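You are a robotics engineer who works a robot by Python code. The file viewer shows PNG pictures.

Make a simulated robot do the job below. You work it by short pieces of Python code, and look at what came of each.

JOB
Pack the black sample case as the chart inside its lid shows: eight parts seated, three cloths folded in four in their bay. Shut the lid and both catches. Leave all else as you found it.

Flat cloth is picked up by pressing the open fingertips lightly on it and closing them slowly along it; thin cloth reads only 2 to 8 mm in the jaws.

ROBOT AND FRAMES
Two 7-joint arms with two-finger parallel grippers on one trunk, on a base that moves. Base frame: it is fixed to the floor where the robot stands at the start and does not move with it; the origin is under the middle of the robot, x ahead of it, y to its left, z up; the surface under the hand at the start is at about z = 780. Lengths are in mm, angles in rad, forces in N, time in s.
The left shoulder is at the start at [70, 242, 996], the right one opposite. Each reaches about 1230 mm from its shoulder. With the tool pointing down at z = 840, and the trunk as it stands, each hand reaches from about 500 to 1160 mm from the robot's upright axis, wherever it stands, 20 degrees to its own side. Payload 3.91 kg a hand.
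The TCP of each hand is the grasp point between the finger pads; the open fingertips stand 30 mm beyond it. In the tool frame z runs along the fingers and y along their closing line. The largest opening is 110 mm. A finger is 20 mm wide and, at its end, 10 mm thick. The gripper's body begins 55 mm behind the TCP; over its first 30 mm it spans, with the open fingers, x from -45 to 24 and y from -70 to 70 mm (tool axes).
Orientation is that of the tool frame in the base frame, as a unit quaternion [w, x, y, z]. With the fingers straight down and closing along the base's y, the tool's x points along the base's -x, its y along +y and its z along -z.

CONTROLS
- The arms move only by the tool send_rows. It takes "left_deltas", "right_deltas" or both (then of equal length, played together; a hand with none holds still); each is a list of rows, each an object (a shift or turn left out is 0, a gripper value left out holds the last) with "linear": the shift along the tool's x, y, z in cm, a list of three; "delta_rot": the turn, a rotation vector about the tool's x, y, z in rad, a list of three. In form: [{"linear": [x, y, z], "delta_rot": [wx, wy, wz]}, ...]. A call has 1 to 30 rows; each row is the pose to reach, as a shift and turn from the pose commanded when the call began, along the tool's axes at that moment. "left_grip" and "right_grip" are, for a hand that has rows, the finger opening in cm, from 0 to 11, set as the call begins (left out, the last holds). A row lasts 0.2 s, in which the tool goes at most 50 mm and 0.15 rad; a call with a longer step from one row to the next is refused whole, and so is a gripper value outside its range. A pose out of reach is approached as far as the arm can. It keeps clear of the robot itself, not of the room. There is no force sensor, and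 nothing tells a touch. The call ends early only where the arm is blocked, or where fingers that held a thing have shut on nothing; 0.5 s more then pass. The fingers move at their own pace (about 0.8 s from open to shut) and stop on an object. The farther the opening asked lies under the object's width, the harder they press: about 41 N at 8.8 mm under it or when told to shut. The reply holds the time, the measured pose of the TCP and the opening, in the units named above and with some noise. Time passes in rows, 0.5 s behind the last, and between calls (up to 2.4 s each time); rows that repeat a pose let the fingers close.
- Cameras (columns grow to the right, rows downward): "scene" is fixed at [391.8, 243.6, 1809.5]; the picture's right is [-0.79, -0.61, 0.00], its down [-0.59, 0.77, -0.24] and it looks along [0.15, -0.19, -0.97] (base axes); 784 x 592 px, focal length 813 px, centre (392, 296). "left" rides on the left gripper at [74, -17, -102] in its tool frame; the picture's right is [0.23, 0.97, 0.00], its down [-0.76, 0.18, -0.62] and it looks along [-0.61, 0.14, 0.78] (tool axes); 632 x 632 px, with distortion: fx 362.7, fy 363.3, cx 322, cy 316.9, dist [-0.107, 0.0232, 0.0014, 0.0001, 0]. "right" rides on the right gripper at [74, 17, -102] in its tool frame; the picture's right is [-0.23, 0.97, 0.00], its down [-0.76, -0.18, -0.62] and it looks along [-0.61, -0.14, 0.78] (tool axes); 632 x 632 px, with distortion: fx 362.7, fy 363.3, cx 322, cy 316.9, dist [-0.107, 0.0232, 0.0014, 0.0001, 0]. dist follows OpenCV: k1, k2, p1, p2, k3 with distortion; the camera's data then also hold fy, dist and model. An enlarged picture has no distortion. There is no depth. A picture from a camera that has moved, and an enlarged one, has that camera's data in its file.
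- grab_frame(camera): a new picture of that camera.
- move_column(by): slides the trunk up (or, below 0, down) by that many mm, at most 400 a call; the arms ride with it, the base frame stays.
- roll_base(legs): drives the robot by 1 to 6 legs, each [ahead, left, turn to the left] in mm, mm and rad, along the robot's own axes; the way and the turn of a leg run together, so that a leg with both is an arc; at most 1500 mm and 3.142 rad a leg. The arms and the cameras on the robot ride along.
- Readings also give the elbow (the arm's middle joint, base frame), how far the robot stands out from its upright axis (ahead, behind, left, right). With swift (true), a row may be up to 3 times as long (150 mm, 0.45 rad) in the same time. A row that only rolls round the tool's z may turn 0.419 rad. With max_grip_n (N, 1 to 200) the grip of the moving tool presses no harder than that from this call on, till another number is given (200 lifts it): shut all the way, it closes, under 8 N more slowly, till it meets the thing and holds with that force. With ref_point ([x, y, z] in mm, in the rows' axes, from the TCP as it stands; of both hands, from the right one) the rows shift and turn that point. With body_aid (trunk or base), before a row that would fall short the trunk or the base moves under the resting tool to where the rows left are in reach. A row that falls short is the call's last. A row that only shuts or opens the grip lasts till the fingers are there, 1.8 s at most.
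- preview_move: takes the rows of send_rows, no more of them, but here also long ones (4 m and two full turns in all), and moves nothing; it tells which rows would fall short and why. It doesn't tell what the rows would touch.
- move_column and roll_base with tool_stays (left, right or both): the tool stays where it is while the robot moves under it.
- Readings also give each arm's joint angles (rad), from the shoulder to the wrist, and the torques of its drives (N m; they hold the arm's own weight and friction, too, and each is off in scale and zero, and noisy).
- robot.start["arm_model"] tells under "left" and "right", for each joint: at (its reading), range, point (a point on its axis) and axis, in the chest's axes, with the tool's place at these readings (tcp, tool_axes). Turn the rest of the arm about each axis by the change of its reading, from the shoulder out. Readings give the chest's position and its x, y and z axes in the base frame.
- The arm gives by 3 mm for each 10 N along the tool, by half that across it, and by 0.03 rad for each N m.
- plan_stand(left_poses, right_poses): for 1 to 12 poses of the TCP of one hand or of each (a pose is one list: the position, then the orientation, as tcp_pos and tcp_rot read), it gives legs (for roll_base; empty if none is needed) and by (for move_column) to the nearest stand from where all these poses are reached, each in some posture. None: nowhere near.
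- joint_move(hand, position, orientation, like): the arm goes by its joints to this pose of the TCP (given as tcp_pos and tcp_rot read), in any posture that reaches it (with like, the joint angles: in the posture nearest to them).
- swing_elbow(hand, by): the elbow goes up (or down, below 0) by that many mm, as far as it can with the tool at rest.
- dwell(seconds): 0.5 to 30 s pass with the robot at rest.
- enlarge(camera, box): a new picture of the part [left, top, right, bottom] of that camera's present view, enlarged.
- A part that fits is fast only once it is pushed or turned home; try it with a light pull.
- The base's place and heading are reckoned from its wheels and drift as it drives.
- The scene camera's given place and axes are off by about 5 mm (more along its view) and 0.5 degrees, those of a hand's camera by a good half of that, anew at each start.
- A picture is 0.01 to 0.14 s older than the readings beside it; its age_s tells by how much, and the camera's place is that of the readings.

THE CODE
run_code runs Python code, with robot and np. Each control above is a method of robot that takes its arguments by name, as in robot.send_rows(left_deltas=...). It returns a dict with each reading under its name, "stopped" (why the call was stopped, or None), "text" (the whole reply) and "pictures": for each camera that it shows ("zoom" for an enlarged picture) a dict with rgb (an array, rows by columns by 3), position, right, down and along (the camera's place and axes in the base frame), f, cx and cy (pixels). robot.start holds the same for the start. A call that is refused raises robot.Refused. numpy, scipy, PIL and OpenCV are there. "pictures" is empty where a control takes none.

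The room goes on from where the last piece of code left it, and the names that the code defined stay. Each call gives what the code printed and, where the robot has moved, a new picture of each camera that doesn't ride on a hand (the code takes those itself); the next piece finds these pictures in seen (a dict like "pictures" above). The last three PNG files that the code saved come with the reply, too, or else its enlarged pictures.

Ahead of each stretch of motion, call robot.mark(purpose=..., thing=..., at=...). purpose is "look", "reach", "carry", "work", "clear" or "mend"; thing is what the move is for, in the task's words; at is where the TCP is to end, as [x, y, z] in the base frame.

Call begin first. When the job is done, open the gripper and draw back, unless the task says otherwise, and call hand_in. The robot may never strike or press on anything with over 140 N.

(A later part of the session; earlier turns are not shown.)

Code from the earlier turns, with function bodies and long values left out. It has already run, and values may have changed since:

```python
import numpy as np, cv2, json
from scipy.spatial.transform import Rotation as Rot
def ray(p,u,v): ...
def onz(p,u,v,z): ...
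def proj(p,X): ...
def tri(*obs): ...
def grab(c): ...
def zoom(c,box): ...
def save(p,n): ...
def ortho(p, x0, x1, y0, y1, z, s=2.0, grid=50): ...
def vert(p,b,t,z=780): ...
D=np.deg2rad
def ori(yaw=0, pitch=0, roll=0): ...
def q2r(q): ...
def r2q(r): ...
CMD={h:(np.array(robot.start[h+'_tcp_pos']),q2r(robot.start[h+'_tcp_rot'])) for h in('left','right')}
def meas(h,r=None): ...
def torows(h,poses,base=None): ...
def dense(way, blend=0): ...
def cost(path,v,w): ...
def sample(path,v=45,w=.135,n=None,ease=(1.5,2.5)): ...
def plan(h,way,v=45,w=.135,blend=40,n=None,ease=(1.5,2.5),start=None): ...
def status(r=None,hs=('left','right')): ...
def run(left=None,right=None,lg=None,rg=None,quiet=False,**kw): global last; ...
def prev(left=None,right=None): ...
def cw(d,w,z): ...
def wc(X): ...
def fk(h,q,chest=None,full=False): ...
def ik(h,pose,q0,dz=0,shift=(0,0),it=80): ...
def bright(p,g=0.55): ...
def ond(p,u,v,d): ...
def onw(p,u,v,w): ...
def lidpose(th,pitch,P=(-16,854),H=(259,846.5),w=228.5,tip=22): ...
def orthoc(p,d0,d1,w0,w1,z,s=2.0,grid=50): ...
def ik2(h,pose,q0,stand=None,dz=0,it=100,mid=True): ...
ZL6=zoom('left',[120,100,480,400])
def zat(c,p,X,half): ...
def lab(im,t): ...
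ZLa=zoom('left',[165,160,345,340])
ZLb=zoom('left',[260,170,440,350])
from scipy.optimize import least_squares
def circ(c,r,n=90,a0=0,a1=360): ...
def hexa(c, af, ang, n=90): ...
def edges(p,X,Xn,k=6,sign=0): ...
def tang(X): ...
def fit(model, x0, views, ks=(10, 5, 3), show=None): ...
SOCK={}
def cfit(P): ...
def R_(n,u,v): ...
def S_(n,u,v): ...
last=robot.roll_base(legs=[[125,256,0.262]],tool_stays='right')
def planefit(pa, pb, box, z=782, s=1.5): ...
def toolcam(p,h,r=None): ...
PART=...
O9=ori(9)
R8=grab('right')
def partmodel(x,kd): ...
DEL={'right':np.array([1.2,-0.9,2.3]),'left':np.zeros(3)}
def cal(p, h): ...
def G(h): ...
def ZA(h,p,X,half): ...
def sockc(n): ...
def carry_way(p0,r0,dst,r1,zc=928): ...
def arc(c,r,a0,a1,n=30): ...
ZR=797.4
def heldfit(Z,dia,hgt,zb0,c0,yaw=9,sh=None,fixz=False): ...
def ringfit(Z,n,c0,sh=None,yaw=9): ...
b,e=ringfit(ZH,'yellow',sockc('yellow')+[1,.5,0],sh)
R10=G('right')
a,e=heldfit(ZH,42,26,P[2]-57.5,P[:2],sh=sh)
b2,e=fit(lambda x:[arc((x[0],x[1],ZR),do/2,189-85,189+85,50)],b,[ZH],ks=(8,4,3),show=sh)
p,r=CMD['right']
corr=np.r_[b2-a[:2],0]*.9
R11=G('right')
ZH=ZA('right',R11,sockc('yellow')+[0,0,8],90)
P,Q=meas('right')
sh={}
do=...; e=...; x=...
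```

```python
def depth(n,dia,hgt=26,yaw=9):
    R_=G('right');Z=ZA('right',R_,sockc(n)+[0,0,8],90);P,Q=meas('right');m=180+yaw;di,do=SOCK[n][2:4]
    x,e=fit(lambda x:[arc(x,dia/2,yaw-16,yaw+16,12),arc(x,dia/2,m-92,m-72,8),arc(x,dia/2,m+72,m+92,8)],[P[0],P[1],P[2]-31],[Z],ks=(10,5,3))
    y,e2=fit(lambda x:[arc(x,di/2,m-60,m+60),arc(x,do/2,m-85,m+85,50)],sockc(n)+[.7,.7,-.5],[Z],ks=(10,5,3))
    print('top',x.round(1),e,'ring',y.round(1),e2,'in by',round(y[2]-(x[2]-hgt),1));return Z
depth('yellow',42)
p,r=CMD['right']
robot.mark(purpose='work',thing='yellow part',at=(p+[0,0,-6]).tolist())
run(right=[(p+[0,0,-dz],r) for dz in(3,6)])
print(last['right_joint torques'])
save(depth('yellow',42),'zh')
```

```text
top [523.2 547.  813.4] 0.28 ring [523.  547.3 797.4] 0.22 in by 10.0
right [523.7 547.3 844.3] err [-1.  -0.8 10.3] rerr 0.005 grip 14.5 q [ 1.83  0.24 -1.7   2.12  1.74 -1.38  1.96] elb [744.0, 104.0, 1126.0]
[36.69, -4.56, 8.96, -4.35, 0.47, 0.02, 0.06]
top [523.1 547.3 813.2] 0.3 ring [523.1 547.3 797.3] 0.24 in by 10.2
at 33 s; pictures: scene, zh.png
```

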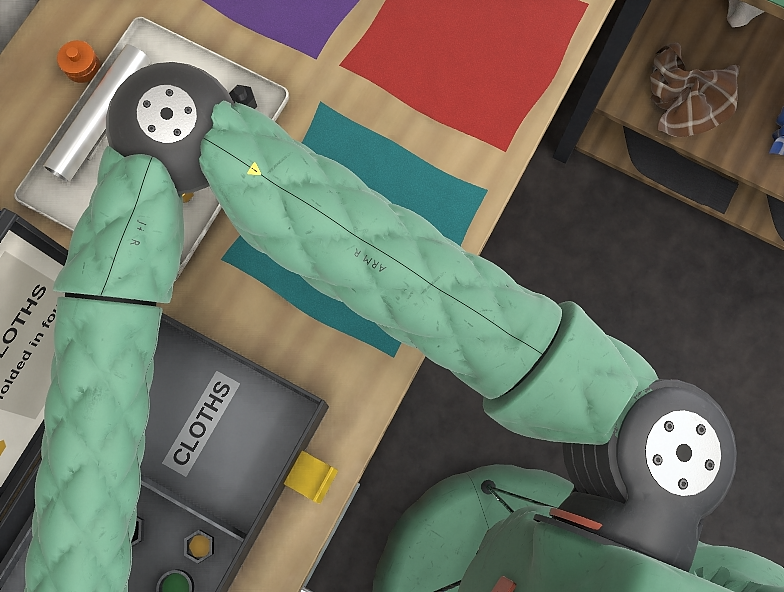

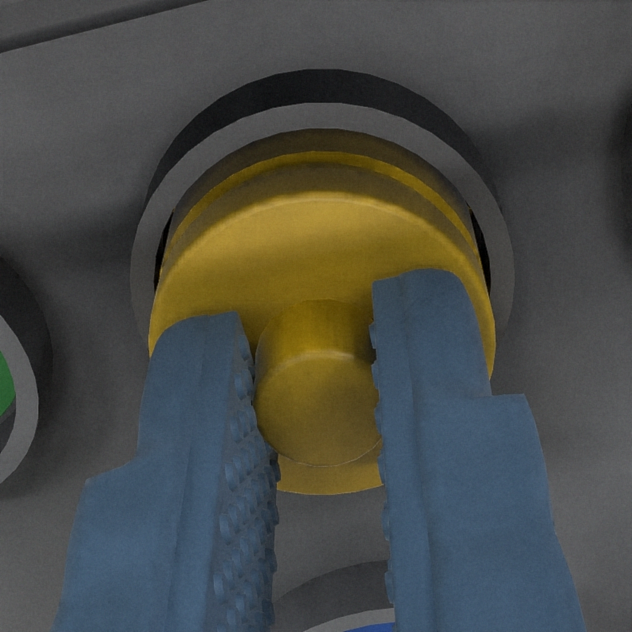

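```python
R8c=dict(R8);R8c['position']=R8['position']+O9.apply(DEL['right'])
PART['red']['c']=onz(R8c,62,299,826)[:2];PART['green']['c']=onz(R8c,485,303,820)[:2]
PART['brass']=dict(c=onz(R8c,186,281,824)[:2],kd=16);print(PART)
def release(name,op=27):
    P,Q=meas('right');p,r=CMD['right'];q=np.r_[p[:2],P[2]-1.5]
    robot.mark(purpose='clear',thing=name,at=(q+[0,0,60]).tolist())
    run(right=[(q,r)],rg=op,quiet=True)
def fetch_way(hov,zc=915):
    p,r=CMD['right'];c1=wc(hov[0]);w=min(c1[1],-90)
    return [(np.r_[p[:2],zc],r),(cw(165,w,zc),r*Rot.from_rotvec((r.inv()*hov[1]).as_rotvec()*.6)),(np.r_[hov[0][:2],zc],hov[1]),hov]
def partfit(n,z0,hgt,show=True):
    R_=G('right');v=PART[n];Z=ZA('right',R_,[*v['c'],805],80);dia=v['dia']
    m=np.degrees(np.arctan2(*(v['c']-Z['position'][:2])[::-1]));sh={}
    md=lambda x:[arc((x[0],x[1],x[2]),dia/2,m+180-55,m+180+55),arc((x[0],x[1],x[3]),dia/2,m-85,m+85,50)]
    x,e=fit(md,[*v['c'],z0,z0+hgt],[Z],ks=(25,14,8,4,3),show=sh);print(n,x.round(1),e);save(list(sh.values())[0],'fit');save(R_,'r');return x,e
release('yellow part')
hov=(np.array([*PART['red']['c'],878.]),O9)
robot.mark(purpose='reach',thing='red part',at=hov[0].tolist())
run(right=plan('right',fetch_way(hov),blend=[35,80,35]),rg=38)
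x,e=partfit('red',785,29)
```

```text
{'yellow': {'c': array([837.6, 175.4]), 'z0': 783, 'dia': 42, 'kd': 16}, 'red': {'c': array([856.62678998,  33.45991321]), 'z0': 783, 'dia': 54, 'kd': 20}, 'orange': {'c': array([1095.3,   48.8]), 'z0': 780, 'dia': 50, 'kd': 16}, 'green': {'c': array([880.00272182, 260.36917223]), 'z0': 780, 'dia': 34, 'kd': 16}, 'blue': {'c': array([1025.5,  296. ]), 'z0': 780, 'dia': 54, 'kd': 18}, 'brass': {'c': array([852.49827901, 104.58500999]), 'kd': 16}}
right [855.6  32.1 879.7] err [-1.  -1.4  1.7] rerr 0.004 grip 38.5 q [ 1.82  1.23 -1.72  1.98  1.68 -1.62  0.85] elb [552.0, -371.0, 1044.0]
red [874.2  31.2 725.9 793.1] 0.99
at 39 s; pictures: scene, fit.png, r.png
```

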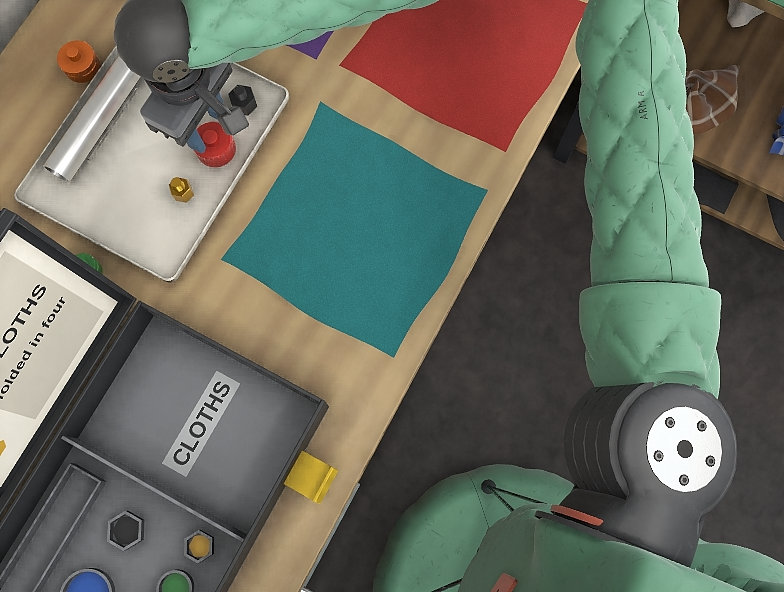

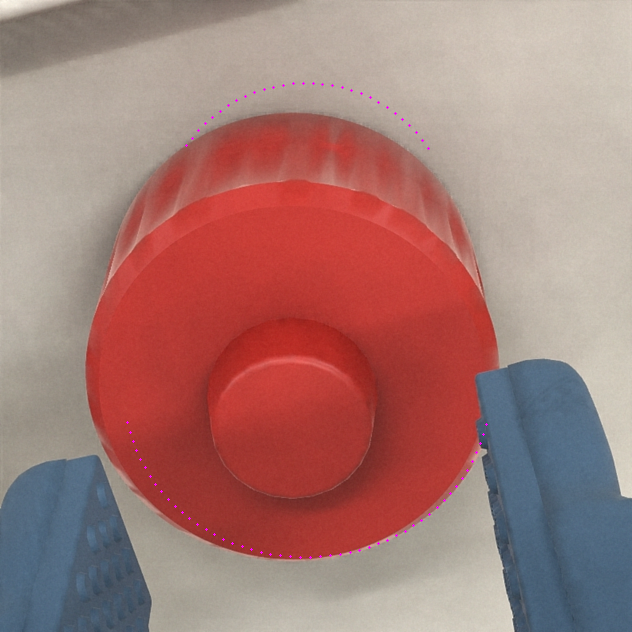

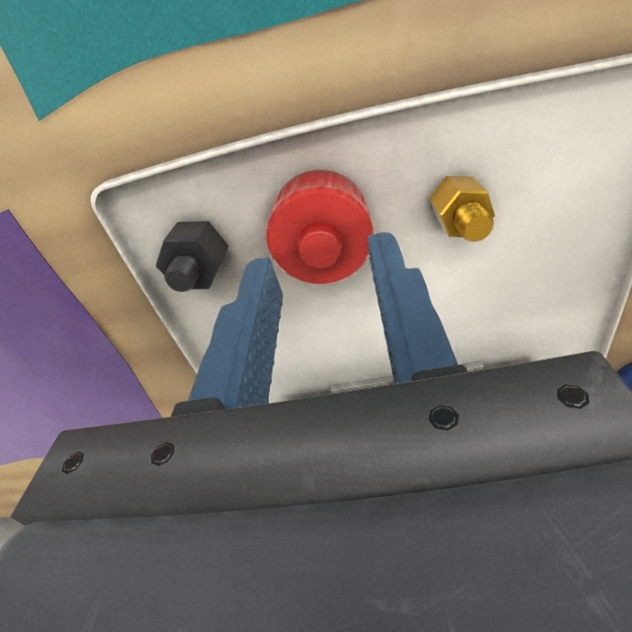

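```python
R12=G('right');Z=ZA('right',R12,[*PART['red']['c'],805],80)
c,dia=cfit([onz(Z,u,v,784.5) for u,v in((295,112),(190,145),(400,143),(135,205),(455,205))]);print('bot',c,dia)
for nm,pts in(('cham',[(87,360),(295,180),(497,365),(295,560),(160,228),(430,228)]),('top',[(100,375),(295,206),(180,240),(410,240)]),('knob',[(211,430),(291,356),(373,425),(292,498)])):
    best=min(((np.linalg.norm(cfit([onz(Z,*u,z) for u in pts])[0]-c),z) for z in np.arange(790,870,.25)));print(nm,best,cfit([onz(Z,*u,best[1]) for u in pts]))
sh={}
md=lambda x:[arc((x[0],x[1],x[2]),27.1,189-55,189+55),arc((x[0],x[1],x[3]),27.1,9-50,9+50),arc((x[0],x[1],x[3]),27.1,189-100,189+100,50)]
x,e=fit(md,[*c,784.5,808.5],[Z],ks=(8,4,3),show=sh);print(x.round(1),e)
Zb=ZA('right',R12,[852,104,805],53);Zk=ZA('right',R12,[872,-44,805],53)
save(list(sh.values())[0],'fit');save(np.hstack([Zb['rgb'],bright(Zk)]),'hx')
```

```text
bot [861.35644604  30.45966288] 52.96305243631297
cham (np.float64(0.255705278784189), np.float64(813.25)) (array([861.34473116,  30.2042261 ]), np.float64(53.7775455924318))
top (np.float64(0.08899307687346573), np.float64(816.75)) (array([861.35999062,  30.54858534]), np.float64(50.36936403098203))
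knob (np.float64(0.32050612280588814), np.float64(824.5)) (array([861.39012715,  30.1409314 ]), np.float64(19.998740806615924))
[862.3  30.  783.5 807.1] 0.48
at 39 s; pictures: fit.png, hx.png
```

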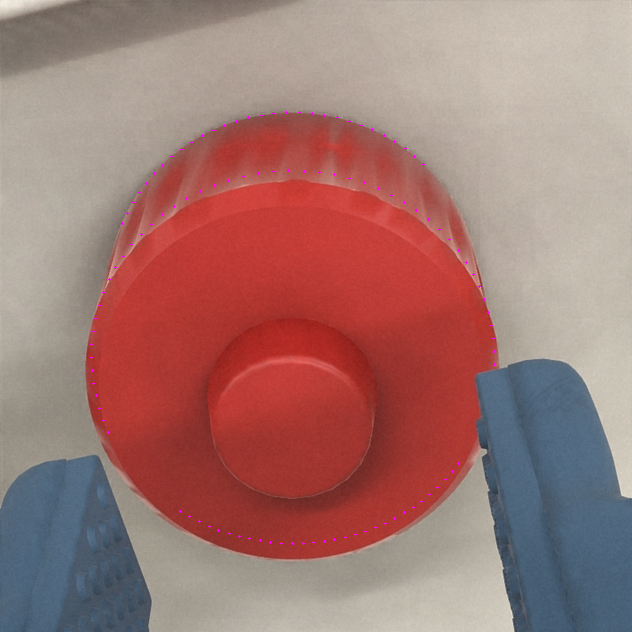

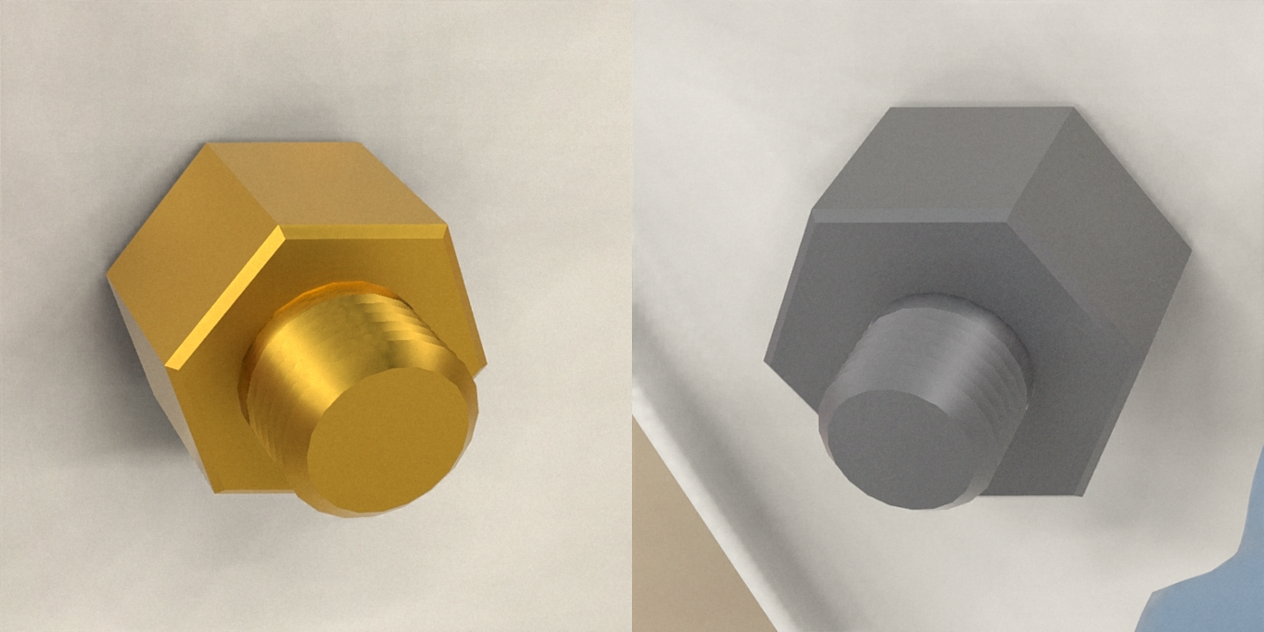

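```python
def hexfit(P,idx):
    P=np.array(P)[:,:2]
    f=lambda x:(np.c_[x[0]+x[2]/np.sqrt(3)*np.cos(D(x[3]+60*np.array(idx))),x[1]+x[2]/np.sqrt(3)*np.sin(D(x[3]+60*np.array(idx)))]-P).ravel()
    s=min((least_squares(f,[*P.mean(0),28,a]) for a in range(0,360,60)),key=lambda s:s.cost);return s.x.round(2),round(s.cost,2)
print('brass bot',hexfit([onz(Zb,u,v,784.5) for u,v in((107,274),(206,143),(360,143))],[0,-1,-2]))
for z in(807,808,809,810): print(' top',z,hexfit([onz(Zb,u,v,z) for u,v in((166,366),(277,224),(447,224),(487,364),(215,492))],[0,-1,-2,-3,1]))
print('black bot',hexfit([onz(Zk,u,v,784.5) for u,v in((259,107),(442,107),(559,249))],[0,-1,-2]))
for z in(807,808,809,810): print(' top',z,hexfit([onz(Zk,u,v,z) for u,v in((181,209),(378,209),(132,360),(450,496))],[0,-1,1,3]))
zs=[(z,round(np.linalg.norm(onz(Z,291,318,z)[:2]-[861.4,30.3]),1)) for z in range(812,820)];print(zs)
ztop=min(zs,key=lambda t:abs(t[1]-10))[0]
ERR=np.array([-1,-.9,1.4])
def pick(name,c,ztip,r,op=None):
    g=(np.r_[c[:2],ztip+30]-ERR,r)
    robot.mark(purpose='reach',thing=name,at=g[0].tolist())
    run(right=plan('right',[g],v=25),rg=op,quiet=True)
    run(right=[g],rg=0,max_grip_n=35);return g
def carry(name,n,zoff,r1,hover=5):
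    dst=sockc(n)+[1,.6,0];dst[2]=ZR+hover+zoff;dst=dst-ERR
    way=carry_way(*CMD['right'],dst,r1);r=robot.preview_move(right_deltas=torows('right',way))
    if 'every row' not in r['text']: print(r['text']);return False
    robot.mark(purpose='carry',thing=name,at=dst.tolist())
    return run(right=plan('right',way,blend=[25,70,45]))
g=pick('red part',(861.3,30.3),ztop+1,O9)
if 16<last['right_grip_width']<22:
    carry('red part','red',ztop+31-784.5,O9)
    R_=G('right');ZH=ZA('right',R_,sockc('red')+[0,0,12],100);save(ZH,'zh');save(R_,'r')
```

```text
brass bot (array([854.95, 105.7 ,  25.23, -93.66]), np.float64(0.01))
 top 807 (array([854.99, 105.75, -25.23,  86.43]), np.float64(0.03))
 top 808 (array([854.55, 105.35,  25.09, 266.43]), np.float64(0.03))
 top 809 (array([854.11, 104.95, -24.94,  86.43]), np.float64(0.03))
 top 810 (array([853.66, 104.55, -24.8 ,  86.43]), np.float64(0.03))
black bot (array([874.41, -44.59,  32.07, 206.3 ]), np.float64(0.0))
 top 807 (array([874.59, -44.77,  32.12, 206.34]), np.float64(0.02))
 top 808 (array([874.03, -44.3 , -31.94,  26.34]), np.float64(0.02))
 top 809 (array([873.48, -43.83,  31.75, 206.34]), np.float64(0.02))
 top 810 (array([872.92, -43.35,  31.57, 206.34]), np.float64(0.02))
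[(812, np.float64(9.2)), (813, np.float64(9.6)), (814, np.float64(10.1)), (815, np.float64(10.5)), (816, np.float64(11.0)), (817, np.float64(11.4)), (818, np.float64(11.8)), (819, np.float64(12.3))]
right [861.1  30.4 845.4] err [-1.2 -0.8  1.8] rerr 0.005 grip 20.5 q [ 1.78  1.23 -1.73  1.97  1.64 -1.58  0.84] elb [554.0, -371.0, 1034.0]
right [598.3 628.6 862.3] err [-1.6 -0.5  0.8] rerr 0.004 grip 20.0 q [ 1.81  0.16 -1.68  1.86  1.77 -1.43  1.78] elb [740.0, 147.0, 1120.0]
at 45 s; pictures: scene, zh.png, r.png
```

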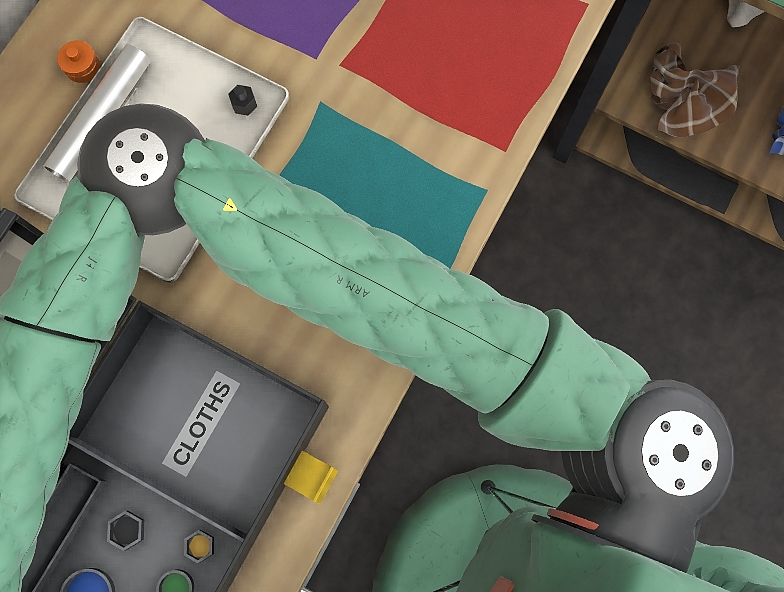

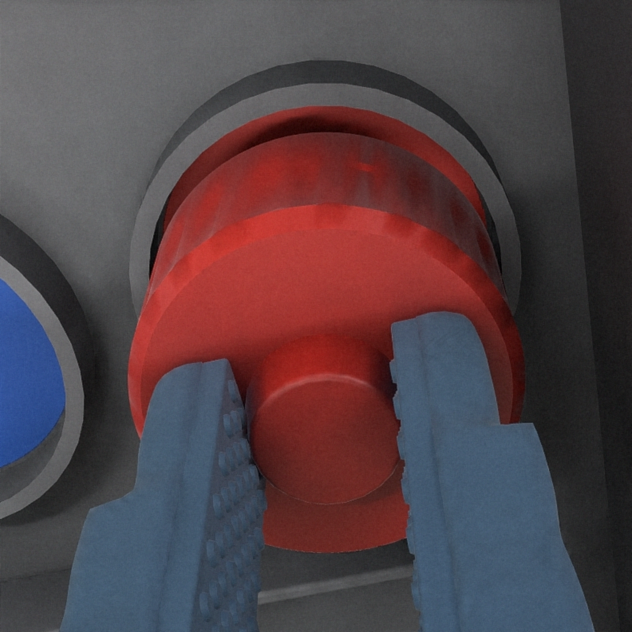

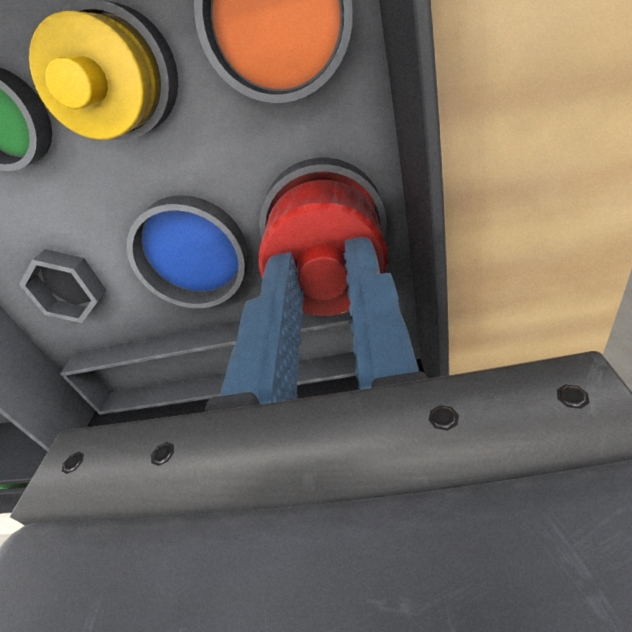

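```python
sh={};P,Q=meas('right');zb=P[2]-(845.4-784.5)
a,e=fit(lambda x:[arc((x[0],x[1],zb),26.5,189-55,189+55)],P[:2],[ZH],ks=(8,4,3),show=sh);print('part bottom',a.round(2),e,'tcp',P)
a2,e=fit(lambda x:[arc(x,26.9,189-90,189+90,50),arc(x,26.9,9-12,9+12,12)],[*P[:2],zb+28.7],[ZH],ks=(6,4,3),show=sh);print('part chamfer',a2.round(2),e,zb+28.7)
b,e=ringfit(ZH,'red',sockc('red')+[.3,1.2,0],sh);print('ring',b.round(2),e,'corr',(b-a[:2]).round(2))
Zy=ZA('right',R_,sockc('yellow')+[0,0,10],85);m=np.degrees(np.arctan2(*(sockc('yellow')[:2]-Zy['position'][:2])[::-1]))
x,e=fit(lambda x:[arc(x,21,m-90,m+90,50),arc(x+[0,0,12],8,m-90,m+90,20)],[523.1,547.3,812],[Zy],ks=(10,5,3),show=sh);print('yellow top',x.round(1),e)
di,do=SOCK['yellow'][2:4]
y,e=fit(lambda x:[arc(x,do/2,m+180-75,m+180+75,50),arc(x,di/2,m+180-45,m+180+45,30)],[523.1,547.3,797.4],[Zy],ks=(10,5,3),show=sh);print('yellow ring',y.round(1),e)
save(np.hstack(list(sh.values())),'fit')
```

```text
part bottom [598.56 628.66] 0.56 tcp [598.3 628.6 862.3]
part chamfer [598.26 628.71 830.86] 0.21 830.1
ring [597.66 628.72] 0.25 corr [-0.91  0.06]
yellow top [523.3 546.5 812.3] 0.26
yellow ring [522.9 547.  797.2] 0.21
at 45 s; pictures: fit.png
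```

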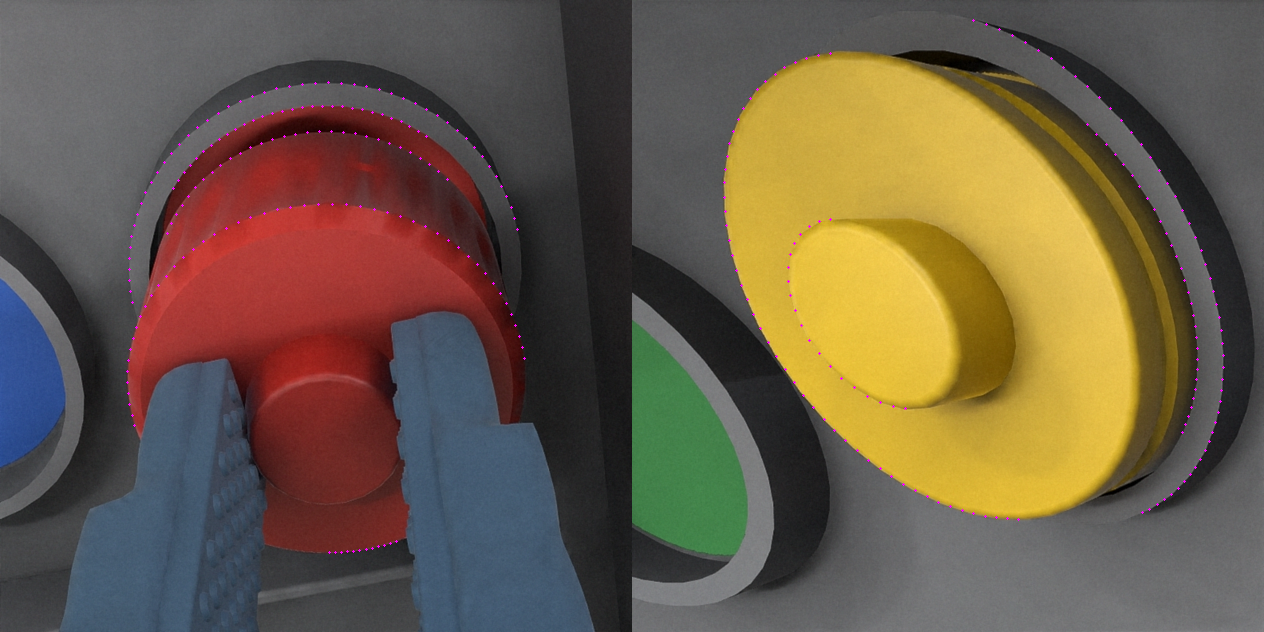

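```python
def insert(name,corr,zb,r1=None,press=4):
    p,r=CMD['right'];r=r1 or r;c=np.r_[corr[:2],0];dn=zb-786+press
    robot.mark(purpose='work',thing=name,at=(p+c+[0,0,-dn]).tolist())
    run(right=[(p+c+[0,0,-dz],r) for dz in(1,zb-ZR-.5,zb-ZR+4,zb-ZR+9.5,dn)])
    P,Q=meas('right');return P[2]
def fetch_pick(name,c,ztip,r,op=34):
    g=(np.r_[c[:2],ztip+30]-ERR,r)
    way=fetch_way(g);pv=robot.preview_move(right_deltas=torows('right',way))
    if 'every row' not in pv['text']: print(pv['text']);return None
    robot.mark(purpose='reach',thing=name,at=g[0].tolist())
    if not run(right=plan('right',way,blend=[35,80,35],ease=(1.5,4)),rg=op,quiet=True): return None
    run(right=[g],rg=0,max_grip_n=35);return g
z=insert('red part',[-.8,.05],zb);print('bottom at',z-60.9)
R_=G('right');save(ZA('right',R_,sockc('red')+[0,0,12],100),'zh0')
if z-60.9<788:
    release('red part',29)
    g=fetch_pick('brass hex plug',(855,105.7),811,ori(26.4))
    zoff=last['right_tcp_pos'][2]-784.5
    if g and 12<last['right_grip_width']<19:
        carry('brass hex plug','brass',zoff,O9)
        R_=G('right');ZH=ZA('right',R_,sockc('brass')+[0,0,12],70);save(ZH,'zh');save(R_,'r')
```

```text
right [597.7 628.9 846.4] err [-1.4 -0.2  4.3] rerr 0.005 grip 20.0 q [ 1.8   0.15 -1.71  1.87  1.75 -1.4   1.79] elb [740.0, 149.0, 1115.0]
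bottom at 785.5
right [854.9 105.  840.9] err [-1.1 -1.6  1.3] rerr 0.005 grip 14.5 q [ 1.76  1.12 -1.72  1.98  1.65 -1.55  0.66] elb [598.0, -331.0, 1040.0]
right [541.2 432.7 859. ] err [-1.3 -0.6  1.6] rerr 0.004 grip 14.5 q [ 1.86  0.47 -1.71  2.31  1.75 -1.4   1.91] elb [739.0, -24.0, 1131.0]
at 57 s; pictures: scene, zh0.png, zh.png, r.png
```

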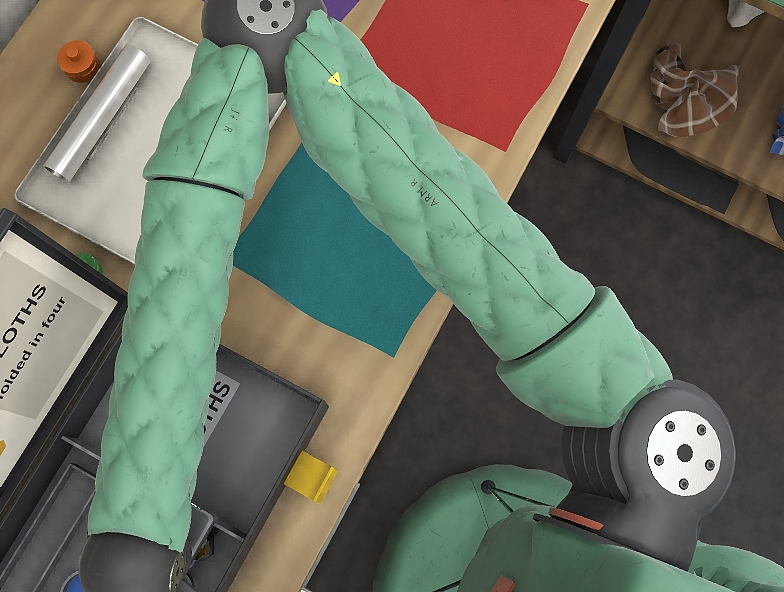

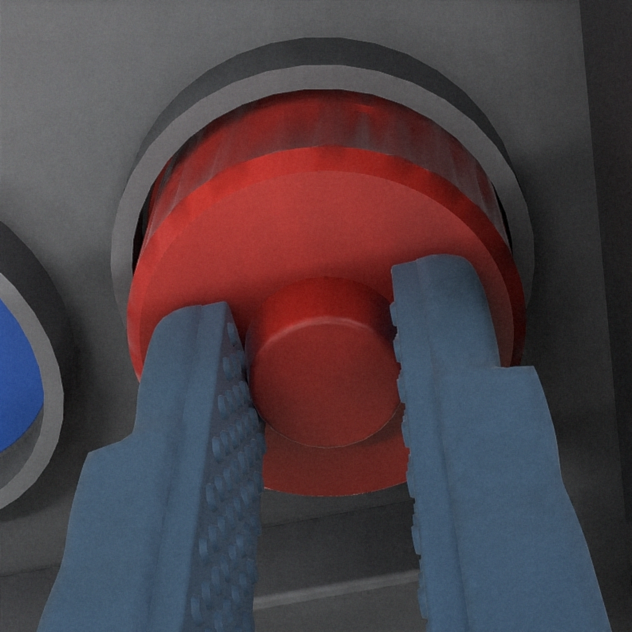

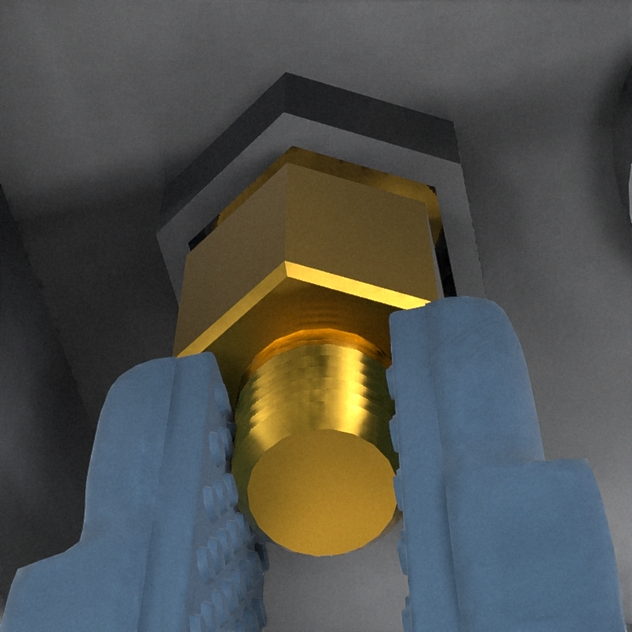

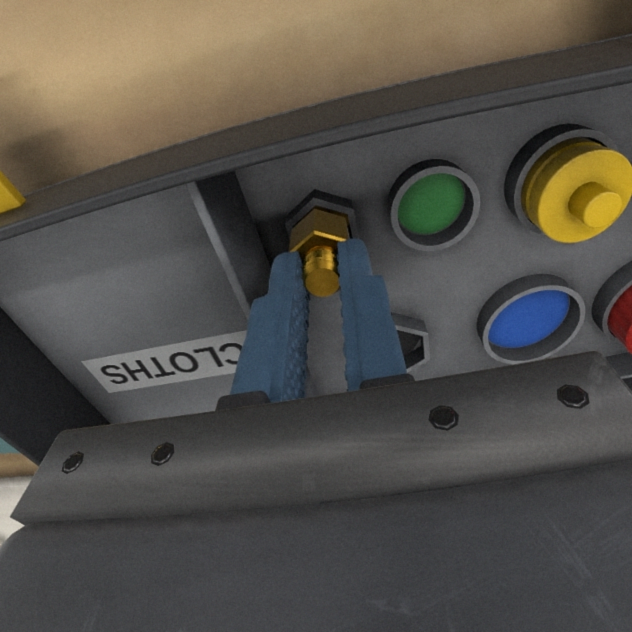

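```python
def hexfix(P,idx,af):
    P=np.array(P)[:,:2]
    f=lambda x:(np.c_[x[0]+af/np.sqrt(3)*np.cos(D(x[2]+60*np.array(idx))),x[1]+af/np.sqrt(3)*np.sin(D(x[2]+60*np.array(idx)))]-P).ravel()
    s=min((least_squares(f,[*P.mean(0),a]) for a in range(0,360,60)),key=lambda s:s.cost);x=s.x;x[2]%=60;return x.round(2),round(s.cost,2)
P,Q=meas('right');zb=P[2]-zoff;print(zb)
A=[onz(ZH,u,v,zb) for u,v in((188,251),(287,163),(426,202))];B=[onz(ZH,u,v,ZR) for u,v in((188,243),(293,146),(435,187))];C=[onz(ZH,u,v,ZR) for u,v in((156,232),(285,113),(460,163))]
print(hexfit(A,[0,-1,-2]),hexfit(B,[0,-1,-2]),hexfit(C,[0,-1,-2]))
print(hexfix(A,[0,-1,-2],25.2),hexfix(B,[0,-1,-2],26.9),hexfix(C,[0,-1,-2],33.1))
print('stud top',onz(ZH,322,492,zb+40),P)
```

```text
802.6
(array([540.8 , 432.23,  25.14, 248.63]), np.float64(0.06)) (array([542.28, 432.89,  27.01, 249.43]), np.float64(0.0)) (array([542.08, 432.86,  32.96, 249.36]), np.float64(0.02))
(array([540.83, 432.24,   8.63]), np.float64(0.06)) (array([542.24, 432.88,   9.43]), np.float64(0.01)) (array([542.13, 432.87,   9.36]), np.float64(0.02))
stud top [540.20773251 432.41829836 842.6       ] [541.2 432.7 859. ]
at 57 s; pictures: none, as the robot has not moved
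```

```python
z=insert('brass hex plug',[1.35,.63],zb,ori(9.7));print('bottom at',z-zoff)
R_=G('right');save(ZA('right',R_,sockc('brass')+[0,0,12],70),'zh0')
if z-zoff<788:
    release('brass hex plug',24)
    g=fetch_pick('black hex plug',(874.5,-44.7),811,ori(26.3))
    zoff=last['right_tcp_pos'][2]-784.5
    if g and 12<last['right_grip_width']<19:
        carry('black hex plug','black',zoff,ori(9.4))
        R_=G('right');ZH=ZA('right',R_,sockc('black')+[0,0,12],75);save(bright(ZH),'zh');save(R_,'r')
```

```text
right [542.4 432.8 841.7] err [-1.5 -1.1  4.9] rerr 0.002 grip 14.5 q [ 1.83  0.47 -1.73  2.31  1.72 -1.39  1.91] elb [742.0, -21.0, 1120.0]
bottom at 785.3000000000001
right [874.6 -44.5 840.8] err [-0.9 -0.7  1.2] rerr 0.003 grip 14.2 q [ 1.79  1.32 -1.75  1.92  1.63 -1.58  0.4 ] elb [514.0, -399.0, 1024.0]
right [623.8 472.3 859.6] err [-0.9 -0.3  2.3] rerr 0.006 grip 14.2 q [ 1.82  0.46 -1.71  2.12  1.75 -1.42  1.73] elb [744.0, -14.0, 1117.0]
at 71 s; pictures: scene, zh0.png, zh.png, r.png
```

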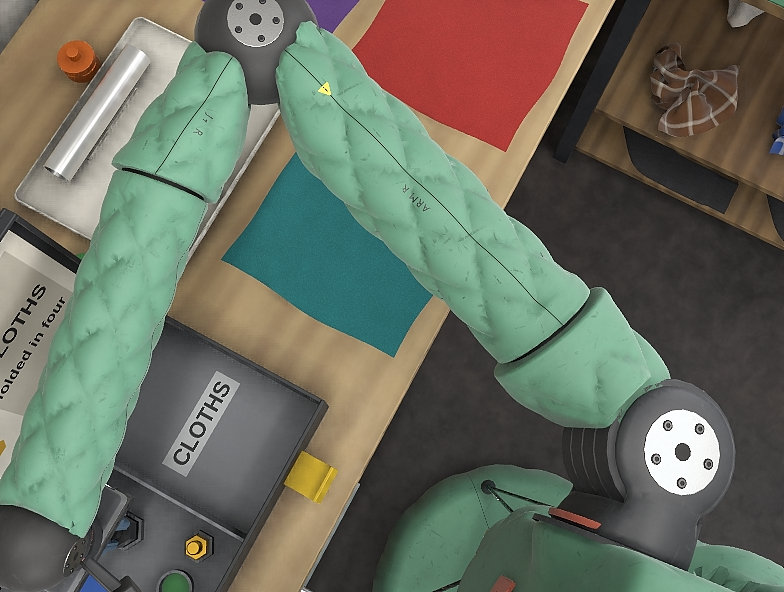

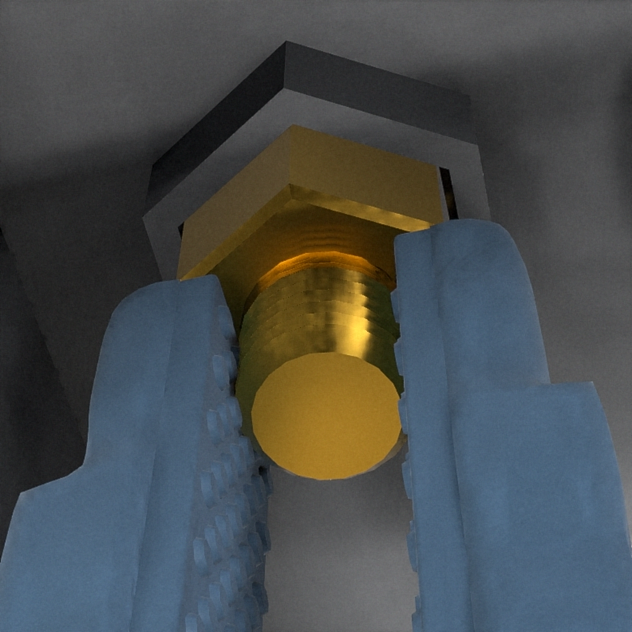

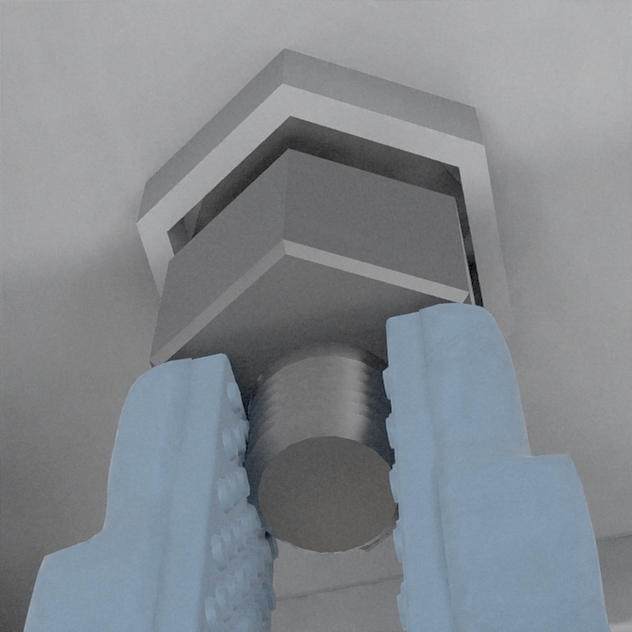

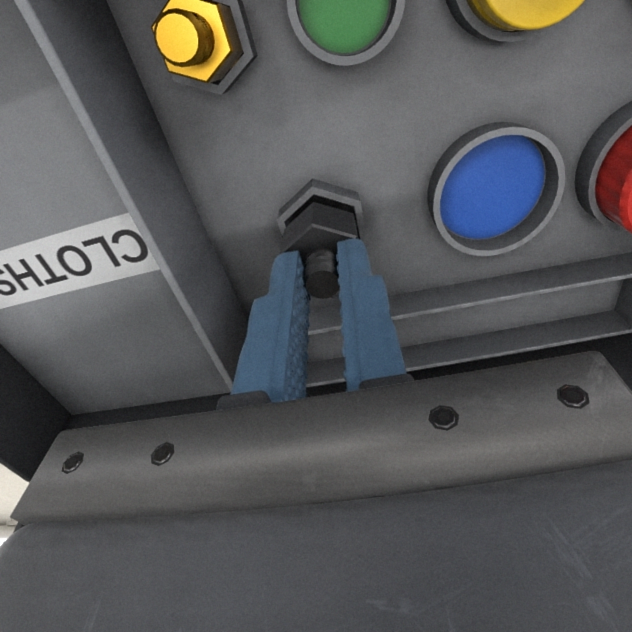

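```python
P,Q=meas('right');zb=P[2]-zoff;print(zb)
A=[onz(ZH,u,v,zb) for u,v in((169,261),(288,148),(456,198))];B=[onz(ZH,u,v,ZR) for u,v in((167,231),(291,116),(461,166))];C=[onz(ZH,u,v,ZR) for u,v in((136,220),(283,83),(485,145))]
print(hexfit(A,[0,-1,-2]),hexfit(B,[0,-1,-2]),hexfit(C,[0,-1,-2]))
a=hexfix(A,[0,-1,-2],32.1)[0];b=(hexfix(B,[0,-1,-2],33.9)[0]+hexfix(C,[0,-1,-2],40.1)[0])/2;print(a,b,b-a)
Z=ZA('right',R_,sockc('blue'),85);di,do=SOCK['blue'][2:4]
x,e=fit(lambda x:[circ(x,di/2),circ(x,do/2)],sockc('blue')+[1,.6,-.5],[Z],ks=(14,8,4,3));print('blue ring',x.round(1),(x-sockc('blue')).round(1),e)
# cradle corners from the left pictures
for n,u,v in(('near r',99,547),('near l',995-632,590)): print(n,wc(onz(ZLa if n=='near r' else ZLb,u,v,804)+[1.2,3.5,0]))
print([wc(onz(ZL6,u,v,804)+[1.2,3.5,0]) for u,v in((135,434),(139,482),(427,470),(415,513))])
```

```text
803.3000000000001
(array([ 624.37,  472.47,   32.61, -110.39]), np.float64(0.02)) (array([ 623.75,  472.78,   34.09, -110.56]), np.float64(0.01)) (array([623.61, 472.62,  40.14, 249.02]), np.float64(0.01))
[624.18 472.44   9.61] [623.64  472.695   9.23 ] [-0.54   0.255 -0.38 ]
blue ring [609.8 555.7 797.5] [ 0.3  1.4 -0.5] 0.25
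near r [195.7 209.1 804. ]
near l [198.2 420.6 804. ]
[array([195.6, 208.3, 804. ]), array([242.5, 207.8, 804. ]), array([196.6, 420.2, 804. ]), array([242.6, 421.2, 804. ])]
at 71 s; pictures: 149_zoom.png
```

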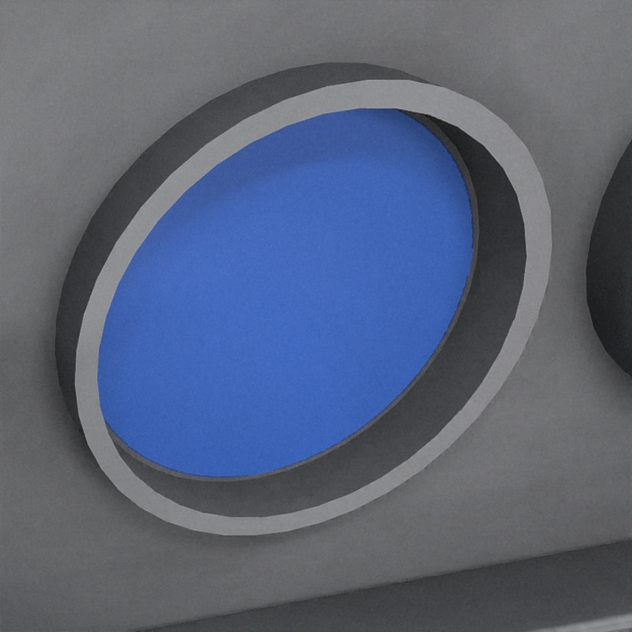

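```python
z=insert('black hex plug',[-.55,.25],zb,ori(9.1));print('bottom at',z-zoff)
R_=G('right');save(bright(ZA('right',R_,sockc('black')+[0,0,12],75)),'zh0')
if z-zoff<788:
    release('black hex plug',26)
    PART['orange']['c']=np.array([1093,48.])
    hov=(np.array([*PART['orange']['c'],872.]),O9)
    way=fetch_way(hov);pv=prev(right=way)
    if 'every row' in pv['text']:
        robot.mark(purpose='reach',thing='orange part',at=hov[0].tolist())
        run(right=plan('right',way,blend=[35,80,35]),rg=34)
        R13=G('right');save(R13,'r');ZO=ZA('right',R13,[*PART['orange']['c'],800],80);save(ZO,'zo')
```

```text
right [623.1 472.2 841.4] err [-1.  -0.7  5.4] rerr 0.002 grip 14.2 q [ 1.82  0.45 -1.74  2.12  1.72 -1.4   1.75] elb [746.0, -11.0, 1112.0]
bottom at 785.1
every row is in reach
right [1092.2   47.5  873.7] err [-0.8 -0.5  1.7] rerr 0.004 grip 34.2 q [ 1.77  0.9  -1.75  1.32  1.7  -1.58  0.51] elb [672.0, -237.0, 1061.0]
at 78 s; pictures: scene, zh0.png, r.png, zo.png
```

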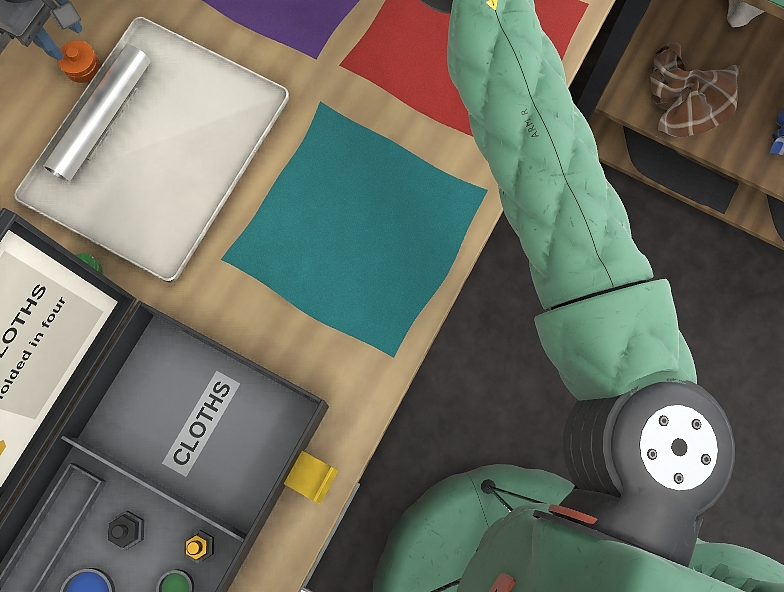

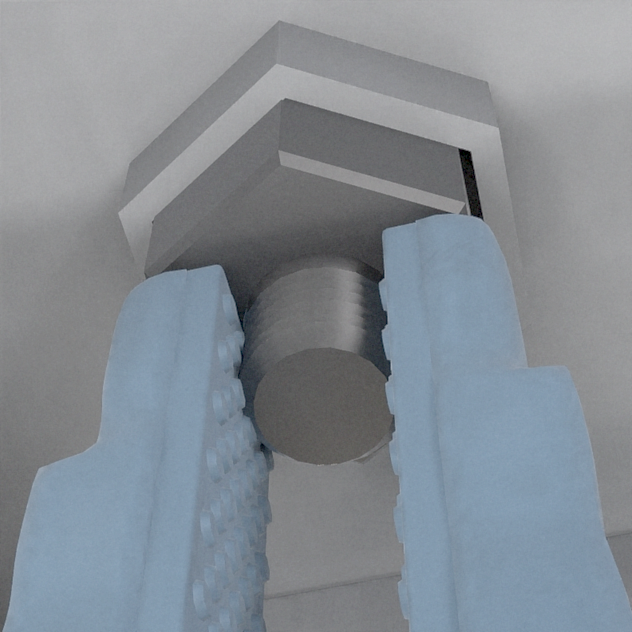

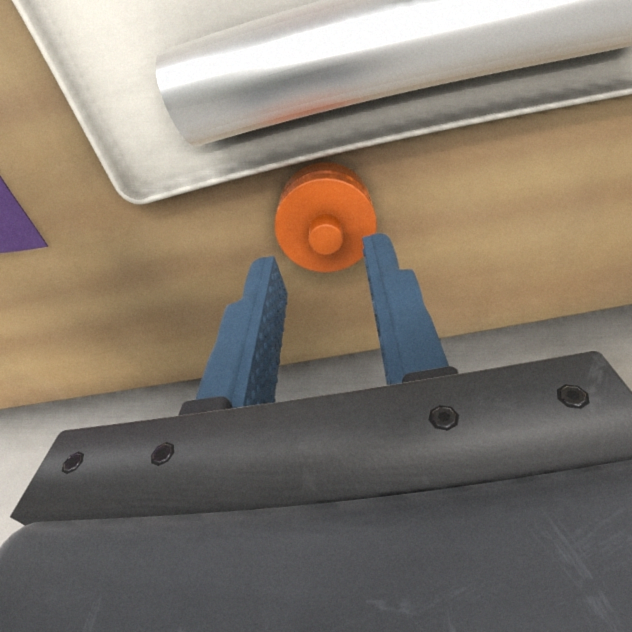

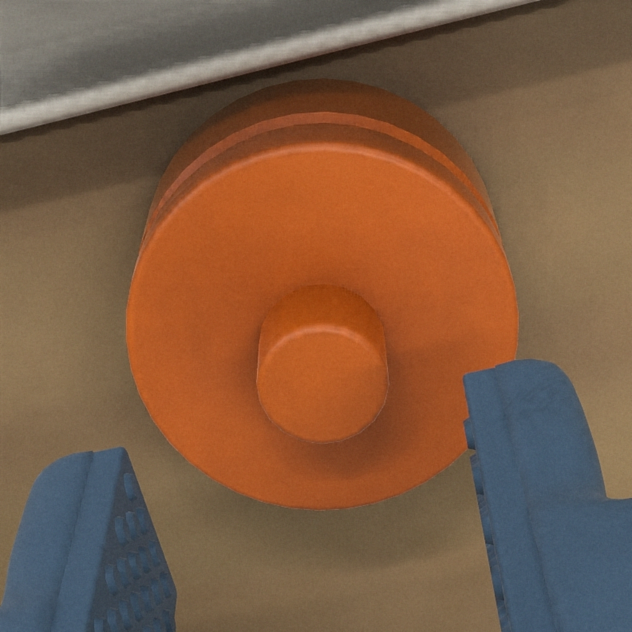

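```python
def manfit(Z,bot,top,knob,z0):
    c,dia=cfit([onz(Z,u,v,z0) for u,v in bot]);out=[]
    for pts in(top,knob):
        best=min(((np.linalg.norm(cfit([onz(Z,*u,z) for u in pts])[0]-c),z) for z in np.arange(790,870,.25)));cc,dd=cfit([onz(Z,*u,best[1]) for u in pts]);out.append((best[1],cc.round(1),round(dd,1)))
    print('bot',c.round(1),round(dia,1),out);return c,out
c,o=manfit(ZO,[(320,78),(230,101),(410,101),(172,160),(470,160)],[(126,330),(320,141),(519,325),(325,510),(185,200),(460,200)],[(256,378),(322,324),(389,378),(322,443)],780.5)
sh={}
x,e=fit(lambda x:[arc((x[0],x[1],x[2]),25.1,189-55,189+55),arc((x[0],x[1],x[2]+26),25.1,9-95,9+50,50),arc((x[0],x[1],x[2]+26),25.1,9+85,9+100,8)],[*c,780.5],[ZO],ks=(10,5,3),show=sh);print(x.round(1),e)
ZTube_end=zoom('right',[120,0,300,180])
if e<.5 and abs(x[2]-780.5)<2.5:
    g=pick('orange part',x[:2],x[2]+28,O9);zoff=last['right_tcp_pos'][2]-x[2]
    if 12<last['right_grip_width']<19:
        carry('orange part','orange',zoff,O9)
        R_=G('right');ZH=ZA('right',R_,sockc('orange')+[0,0,12],100);save(R_,'r')
        sh={};P,Q=meas('right')
        a,e=heldfit(ZH,50.2,26,P[2]-zoff,P[:2],sh=sh);print('part',a.round(2),e,'tcp',P,P[2]-zoff)
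        b,e=ringfit(ZH,'orange',sockc('orange')+[.3,.7,0],sh);print('ring',b.round(2),e,'corr',(b-a[:2]).round(2))
save(list(sh.values())[0],'fit')
```

```text
bot [1091.7   48.8] 49.6 [(np.float64(808.25), array([1091.8,   48.9]), np.float64(49.7)), (np.float64(820.25), array([1091.7,   48.9]), np.float64(15.9))]
[1092.    48.8  781.2] 0.25
right [1091.8   48.9  839.5] err [-1.2 -0.8  1.7] rerr 0.004 grip 14.5 q [ 1.74  0.9  -1.76  1.33  1.68 -1.53  0.52] elb [673.0, -238.0, 1049.0]
right [511.7 617.1 861.1] err [-1.6 -0.2  1.8] rerr 0.004 grip 14.5 q [ 1.86  0.11 -1.7   2.    1.79 -1.37  1.95] elb [728.0, 170.0, 1147.0]
part [511.93 617.16 803.64] 0.24 tcp [511.7 617.1 861.1] 802.8186537697978
ring [511.39 616.42] 0.25 corr [-0.54 -0.74]
at 86 s; pictures: scene, r.png, fit.png
```

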